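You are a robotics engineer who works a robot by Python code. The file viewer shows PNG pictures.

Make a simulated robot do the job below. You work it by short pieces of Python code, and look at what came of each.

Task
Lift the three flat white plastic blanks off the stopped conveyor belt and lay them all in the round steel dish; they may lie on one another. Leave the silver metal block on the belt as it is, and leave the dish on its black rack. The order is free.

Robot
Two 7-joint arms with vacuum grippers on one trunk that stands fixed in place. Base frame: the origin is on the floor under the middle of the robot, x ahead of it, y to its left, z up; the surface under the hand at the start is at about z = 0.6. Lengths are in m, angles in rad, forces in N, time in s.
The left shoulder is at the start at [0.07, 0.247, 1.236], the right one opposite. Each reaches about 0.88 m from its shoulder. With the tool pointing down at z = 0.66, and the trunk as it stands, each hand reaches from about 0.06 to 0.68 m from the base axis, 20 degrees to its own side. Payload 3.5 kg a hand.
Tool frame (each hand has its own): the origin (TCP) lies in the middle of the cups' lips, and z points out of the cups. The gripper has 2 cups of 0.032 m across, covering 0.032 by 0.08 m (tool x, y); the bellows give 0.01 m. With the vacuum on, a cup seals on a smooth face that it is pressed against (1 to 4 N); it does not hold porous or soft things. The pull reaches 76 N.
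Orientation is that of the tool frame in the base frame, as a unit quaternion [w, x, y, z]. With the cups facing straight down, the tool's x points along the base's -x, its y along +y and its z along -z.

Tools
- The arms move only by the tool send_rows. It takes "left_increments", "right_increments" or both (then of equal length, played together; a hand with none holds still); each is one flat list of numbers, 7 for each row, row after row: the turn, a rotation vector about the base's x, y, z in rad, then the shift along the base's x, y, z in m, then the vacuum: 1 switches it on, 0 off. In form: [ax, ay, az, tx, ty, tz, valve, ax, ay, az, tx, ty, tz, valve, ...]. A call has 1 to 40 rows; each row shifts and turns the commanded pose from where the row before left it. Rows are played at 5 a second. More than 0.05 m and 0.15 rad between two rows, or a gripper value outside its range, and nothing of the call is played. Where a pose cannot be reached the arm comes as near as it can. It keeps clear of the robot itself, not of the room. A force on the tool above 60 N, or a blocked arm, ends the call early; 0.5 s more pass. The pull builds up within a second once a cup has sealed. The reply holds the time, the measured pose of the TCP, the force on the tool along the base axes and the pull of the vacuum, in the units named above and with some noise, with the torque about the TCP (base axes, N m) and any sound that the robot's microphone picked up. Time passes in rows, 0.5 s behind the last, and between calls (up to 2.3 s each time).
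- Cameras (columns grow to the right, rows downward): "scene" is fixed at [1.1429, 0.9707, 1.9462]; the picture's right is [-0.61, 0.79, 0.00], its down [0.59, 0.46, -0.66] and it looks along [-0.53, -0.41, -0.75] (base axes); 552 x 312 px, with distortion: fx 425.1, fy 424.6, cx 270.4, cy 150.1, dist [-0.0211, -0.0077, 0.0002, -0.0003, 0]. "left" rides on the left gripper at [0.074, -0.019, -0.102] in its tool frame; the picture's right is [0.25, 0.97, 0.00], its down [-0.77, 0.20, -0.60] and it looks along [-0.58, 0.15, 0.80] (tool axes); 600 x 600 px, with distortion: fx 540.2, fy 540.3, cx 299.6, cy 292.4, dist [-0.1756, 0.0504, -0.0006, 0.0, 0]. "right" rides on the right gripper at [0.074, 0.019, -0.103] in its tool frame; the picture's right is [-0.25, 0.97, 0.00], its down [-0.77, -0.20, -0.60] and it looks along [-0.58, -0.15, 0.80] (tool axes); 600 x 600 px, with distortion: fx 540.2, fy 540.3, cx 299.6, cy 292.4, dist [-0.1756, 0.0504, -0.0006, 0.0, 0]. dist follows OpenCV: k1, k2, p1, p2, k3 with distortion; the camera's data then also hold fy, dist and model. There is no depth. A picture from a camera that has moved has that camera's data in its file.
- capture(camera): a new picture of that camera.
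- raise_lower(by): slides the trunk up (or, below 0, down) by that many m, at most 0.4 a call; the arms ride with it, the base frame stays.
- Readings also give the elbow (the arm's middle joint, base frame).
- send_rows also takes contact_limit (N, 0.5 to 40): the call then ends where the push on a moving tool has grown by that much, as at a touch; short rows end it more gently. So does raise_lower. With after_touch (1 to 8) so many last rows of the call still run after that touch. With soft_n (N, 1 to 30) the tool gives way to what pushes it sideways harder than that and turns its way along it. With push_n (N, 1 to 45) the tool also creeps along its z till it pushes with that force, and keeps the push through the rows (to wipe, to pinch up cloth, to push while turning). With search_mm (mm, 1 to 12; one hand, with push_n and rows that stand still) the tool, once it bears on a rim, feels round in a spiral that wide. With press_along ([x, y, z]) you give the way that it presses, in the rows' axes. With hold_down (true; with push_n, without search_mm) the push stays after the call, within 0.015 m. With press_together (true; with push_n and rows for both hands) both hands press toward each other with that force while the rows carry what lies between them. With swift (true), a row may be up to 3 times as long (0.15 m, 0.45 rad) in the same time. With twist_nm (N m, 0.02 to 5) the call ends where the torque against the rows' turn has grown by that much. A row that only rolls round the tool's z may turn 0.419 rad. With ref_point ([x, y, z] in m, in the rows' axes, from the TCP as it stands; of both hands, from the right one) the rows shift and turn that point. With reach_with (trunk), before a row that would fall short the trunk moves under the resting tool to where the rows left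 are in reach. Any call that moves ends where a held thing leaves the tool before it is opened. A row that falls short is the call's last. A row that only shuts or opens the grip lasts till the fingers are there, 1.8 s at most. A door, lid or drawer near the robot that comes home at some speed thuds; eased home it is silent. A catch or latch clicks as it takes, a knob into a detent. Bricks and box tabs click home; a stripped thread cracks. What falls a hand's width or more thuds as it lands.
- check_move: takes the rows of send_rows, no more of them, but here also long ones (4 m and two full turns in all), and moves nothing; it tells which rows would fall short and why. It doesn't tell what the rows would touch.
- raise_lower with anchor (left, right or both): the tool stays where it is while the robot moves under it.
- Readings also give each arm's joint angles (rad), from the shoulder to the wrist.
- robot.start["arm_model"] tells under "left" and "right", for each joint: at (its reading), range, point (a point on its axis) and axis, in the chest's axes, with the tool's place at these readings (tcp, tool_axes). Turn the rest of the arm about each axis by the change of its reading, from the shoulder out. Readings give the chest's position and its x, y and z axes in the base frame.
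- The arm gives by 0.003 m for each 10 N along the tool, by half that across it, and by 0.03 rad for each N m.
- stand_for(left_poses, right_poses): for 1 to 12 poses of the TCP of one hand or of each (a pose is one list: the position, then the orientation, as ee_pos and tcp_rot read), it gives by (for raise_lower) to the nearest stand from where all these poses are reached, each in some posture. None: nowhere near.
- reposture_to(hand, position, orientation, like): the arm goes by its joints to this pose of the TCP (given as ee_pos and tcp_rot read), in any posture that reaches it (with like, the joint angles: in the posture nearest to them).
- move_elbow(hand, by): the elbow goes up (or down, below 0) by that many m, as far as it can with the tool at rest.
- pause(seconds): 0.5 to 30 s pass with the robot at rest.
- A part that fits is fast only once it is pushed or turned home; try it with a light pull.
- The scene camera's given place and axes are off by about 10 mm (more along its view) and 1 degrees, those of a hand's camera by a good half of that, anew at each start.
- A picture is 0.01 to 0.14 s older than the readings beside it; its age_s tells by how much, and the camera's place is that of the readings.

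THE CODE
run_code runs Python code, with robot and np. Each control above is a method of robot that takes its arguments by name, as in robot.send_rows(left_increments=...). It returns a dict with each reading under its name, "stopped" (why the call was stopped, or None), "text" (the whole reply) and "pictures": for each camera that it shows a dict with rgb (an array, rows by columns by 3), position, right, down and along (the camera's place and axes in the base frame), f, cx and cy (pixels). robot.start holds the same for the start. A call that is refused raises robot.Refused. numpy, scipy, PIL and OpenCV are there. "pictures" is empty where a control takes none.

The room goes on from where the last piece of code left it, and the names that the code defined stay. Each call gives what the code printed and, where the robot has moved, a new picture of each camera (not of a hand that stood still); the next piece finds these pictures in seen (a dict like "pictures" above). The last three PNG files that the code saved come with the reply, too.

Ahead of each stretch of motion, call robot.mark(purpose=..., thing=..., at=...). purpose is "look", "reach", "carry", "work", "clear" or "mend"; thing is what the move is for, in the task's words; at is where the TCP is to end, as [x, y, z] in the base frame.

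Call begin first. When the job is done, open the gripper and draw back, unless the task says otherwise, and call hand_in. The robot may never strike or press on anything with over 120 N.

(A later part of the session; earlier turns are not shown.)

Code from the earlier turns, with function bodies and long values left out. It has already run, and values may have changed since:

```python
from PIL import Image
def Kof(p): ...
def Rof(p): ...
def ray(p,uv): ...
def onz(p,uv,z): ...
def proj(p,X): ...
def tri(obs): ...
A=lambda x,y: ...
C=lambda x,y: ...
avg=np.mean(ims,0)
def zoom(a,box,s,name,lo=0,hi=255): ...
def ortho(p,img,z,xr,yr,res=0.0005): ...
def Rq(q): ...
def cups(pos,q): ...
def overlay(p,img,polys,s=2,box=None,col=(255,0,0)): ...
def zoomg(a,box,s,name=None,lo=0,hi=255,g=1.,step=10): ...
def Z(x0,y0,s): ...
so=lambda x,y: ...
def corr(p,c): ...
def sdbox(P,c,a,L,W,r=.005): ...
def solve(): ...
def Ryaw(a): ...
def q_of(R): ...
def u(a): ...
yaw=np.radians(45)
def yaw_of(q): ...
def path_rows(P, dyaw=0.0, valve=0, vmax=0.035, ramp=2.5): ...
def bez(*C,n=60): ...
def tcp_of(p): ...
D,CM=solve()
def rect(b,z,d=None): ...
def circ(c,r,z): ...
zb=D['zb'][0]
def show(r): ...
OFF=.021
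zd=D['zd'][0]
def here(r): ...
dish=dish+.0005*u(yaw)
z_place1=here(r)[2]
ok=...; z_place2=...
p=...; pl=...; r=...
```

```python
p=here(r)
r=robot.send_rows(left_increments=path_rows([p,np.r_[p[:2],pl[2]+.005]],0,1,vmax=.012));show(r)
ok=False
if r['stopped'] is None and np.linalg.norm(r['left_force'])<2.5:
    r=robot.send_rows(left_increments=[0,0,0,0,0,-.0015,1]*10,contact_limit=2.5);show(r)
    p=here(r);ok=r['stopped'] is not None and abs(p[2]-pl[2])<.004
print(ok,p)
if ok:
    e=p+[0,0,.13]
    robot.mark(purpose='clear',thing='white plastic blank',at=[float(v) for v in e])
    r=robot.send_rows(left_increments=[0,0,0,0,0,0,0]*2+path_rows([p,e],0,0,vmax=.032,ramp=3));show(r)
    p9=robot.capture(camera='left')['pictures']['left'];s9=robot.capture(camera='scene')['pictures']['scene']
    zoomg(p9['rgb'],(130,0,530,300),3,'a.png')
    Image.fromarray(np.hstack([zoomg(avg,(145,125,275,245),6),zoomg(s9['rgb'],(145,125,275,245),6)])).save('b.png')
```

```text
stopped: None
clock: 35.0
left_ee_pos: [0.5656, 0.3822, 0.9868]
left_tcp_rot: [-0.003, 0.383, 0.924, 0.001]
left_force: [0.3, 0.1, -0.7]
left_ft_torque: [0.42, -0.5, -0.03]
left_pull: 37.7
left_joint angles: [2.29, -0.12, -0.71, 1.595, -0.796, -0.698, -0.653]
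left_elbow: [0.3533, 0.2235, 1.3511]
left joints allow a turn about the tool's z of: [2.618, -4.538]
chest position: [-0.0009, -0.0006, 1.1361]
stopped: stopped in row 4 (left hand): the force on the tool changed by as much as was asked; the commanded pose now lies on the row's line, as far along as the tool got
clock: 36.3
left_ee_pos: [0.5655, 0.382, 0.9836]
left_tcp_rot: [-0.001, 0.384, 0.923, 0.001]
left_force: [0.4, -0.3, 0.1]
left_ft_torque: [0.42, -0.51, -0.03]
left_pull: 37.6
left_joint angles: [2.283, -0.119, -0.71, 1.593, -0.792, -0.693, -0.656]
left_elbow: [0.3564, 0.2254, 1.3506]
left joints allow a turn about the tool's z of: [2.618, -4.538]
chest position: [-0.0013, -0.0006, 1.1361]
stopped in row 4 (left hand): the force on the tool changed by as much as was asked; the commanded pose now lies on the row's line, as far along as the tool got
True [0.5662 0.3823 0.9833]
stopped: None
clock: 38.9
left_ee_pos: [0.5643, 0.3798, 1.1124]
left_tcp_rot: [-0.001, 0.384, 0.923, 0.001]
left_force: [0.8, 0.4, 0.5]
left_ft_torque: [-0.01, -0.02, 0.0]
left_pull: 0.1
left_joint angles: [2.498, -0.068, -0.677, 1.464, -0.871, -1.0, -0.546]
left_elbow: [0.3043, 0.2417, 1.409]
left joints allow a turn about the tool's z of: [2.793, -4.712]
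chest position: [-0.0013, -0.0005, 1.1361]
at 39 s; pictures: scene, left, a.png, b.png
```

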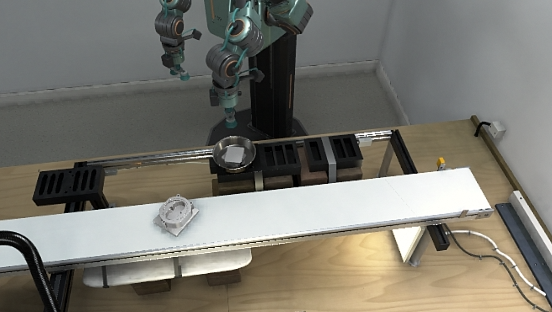

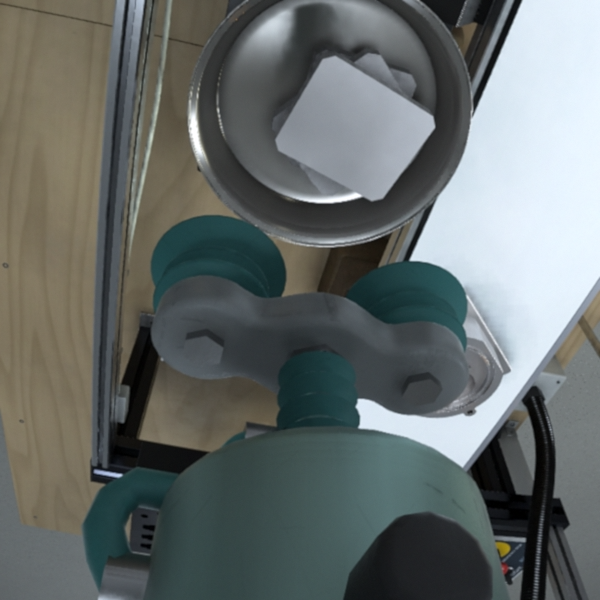

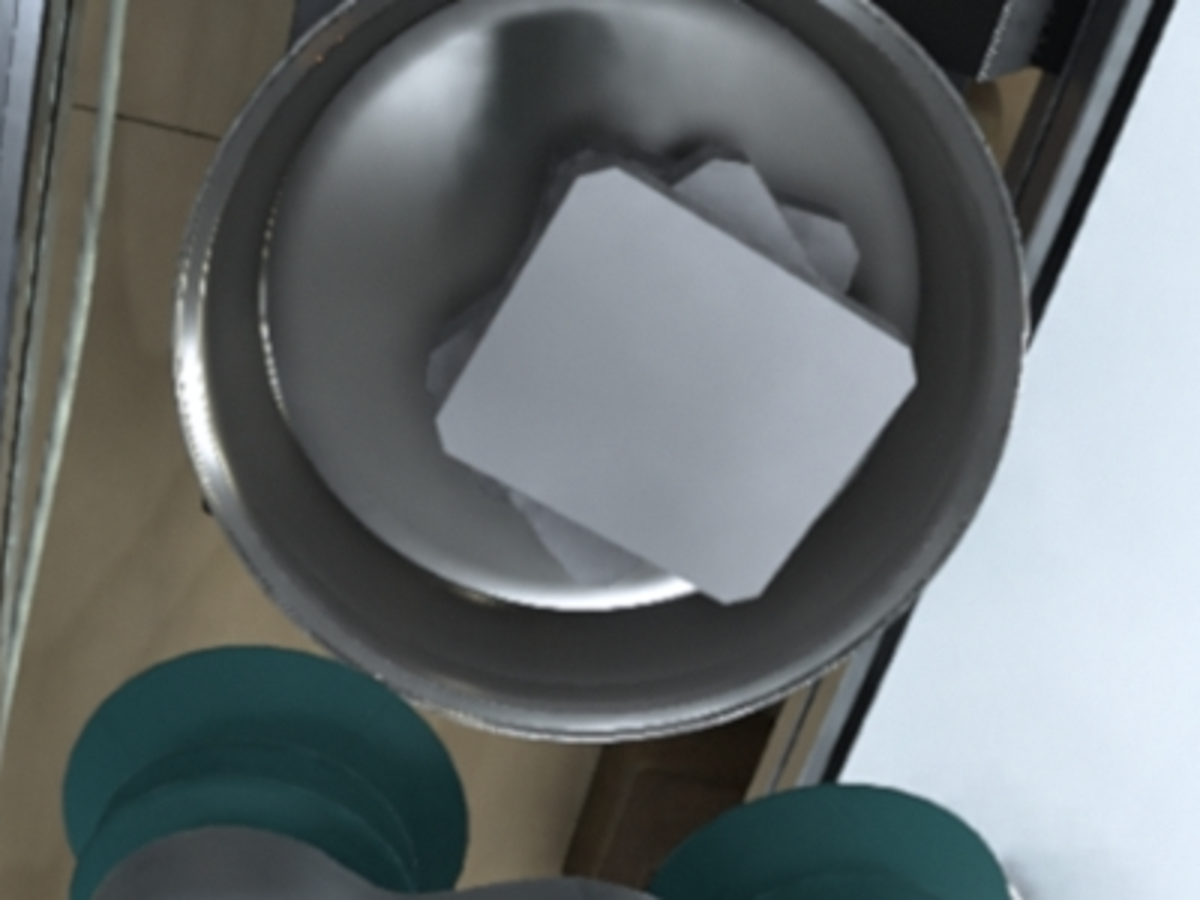

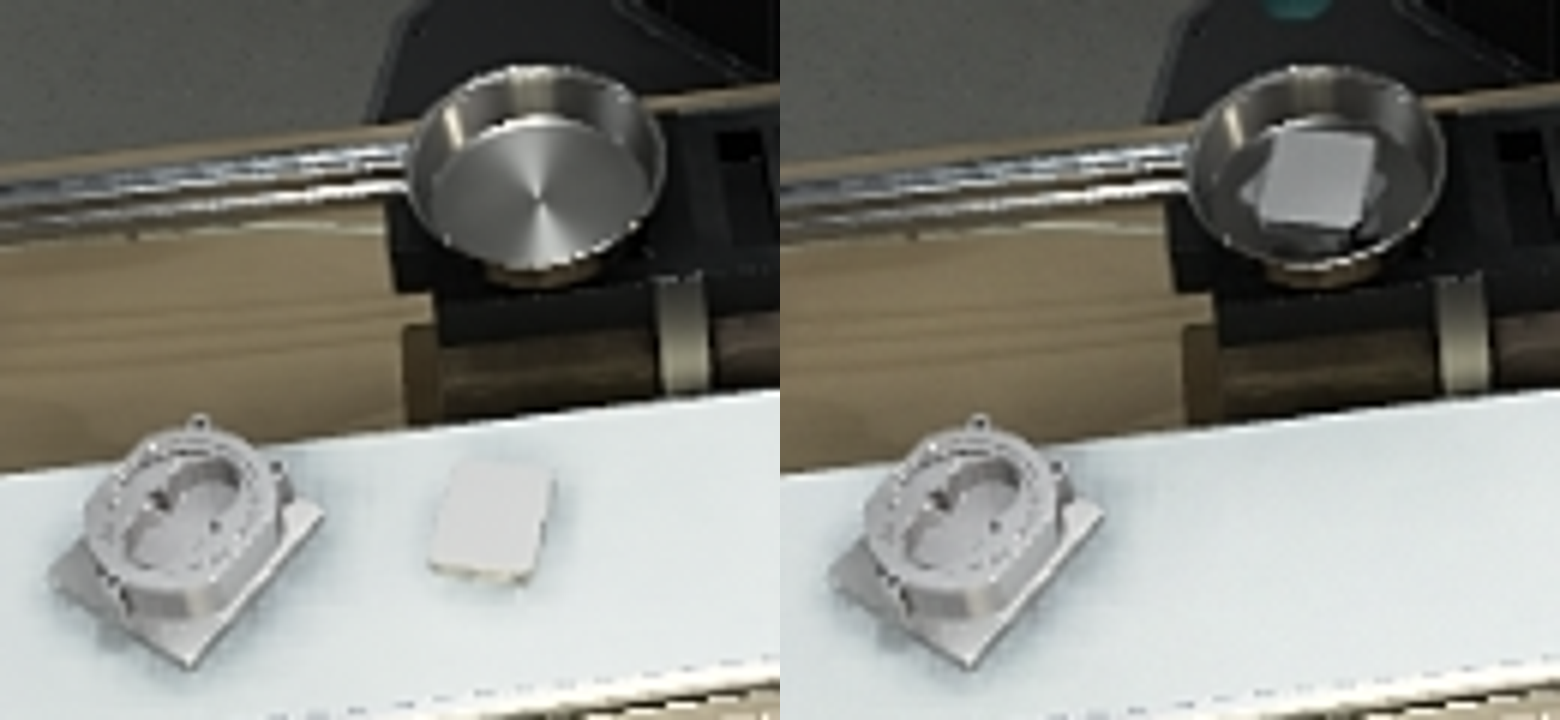

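Request:
hand_in()

```text
Handed in.
```

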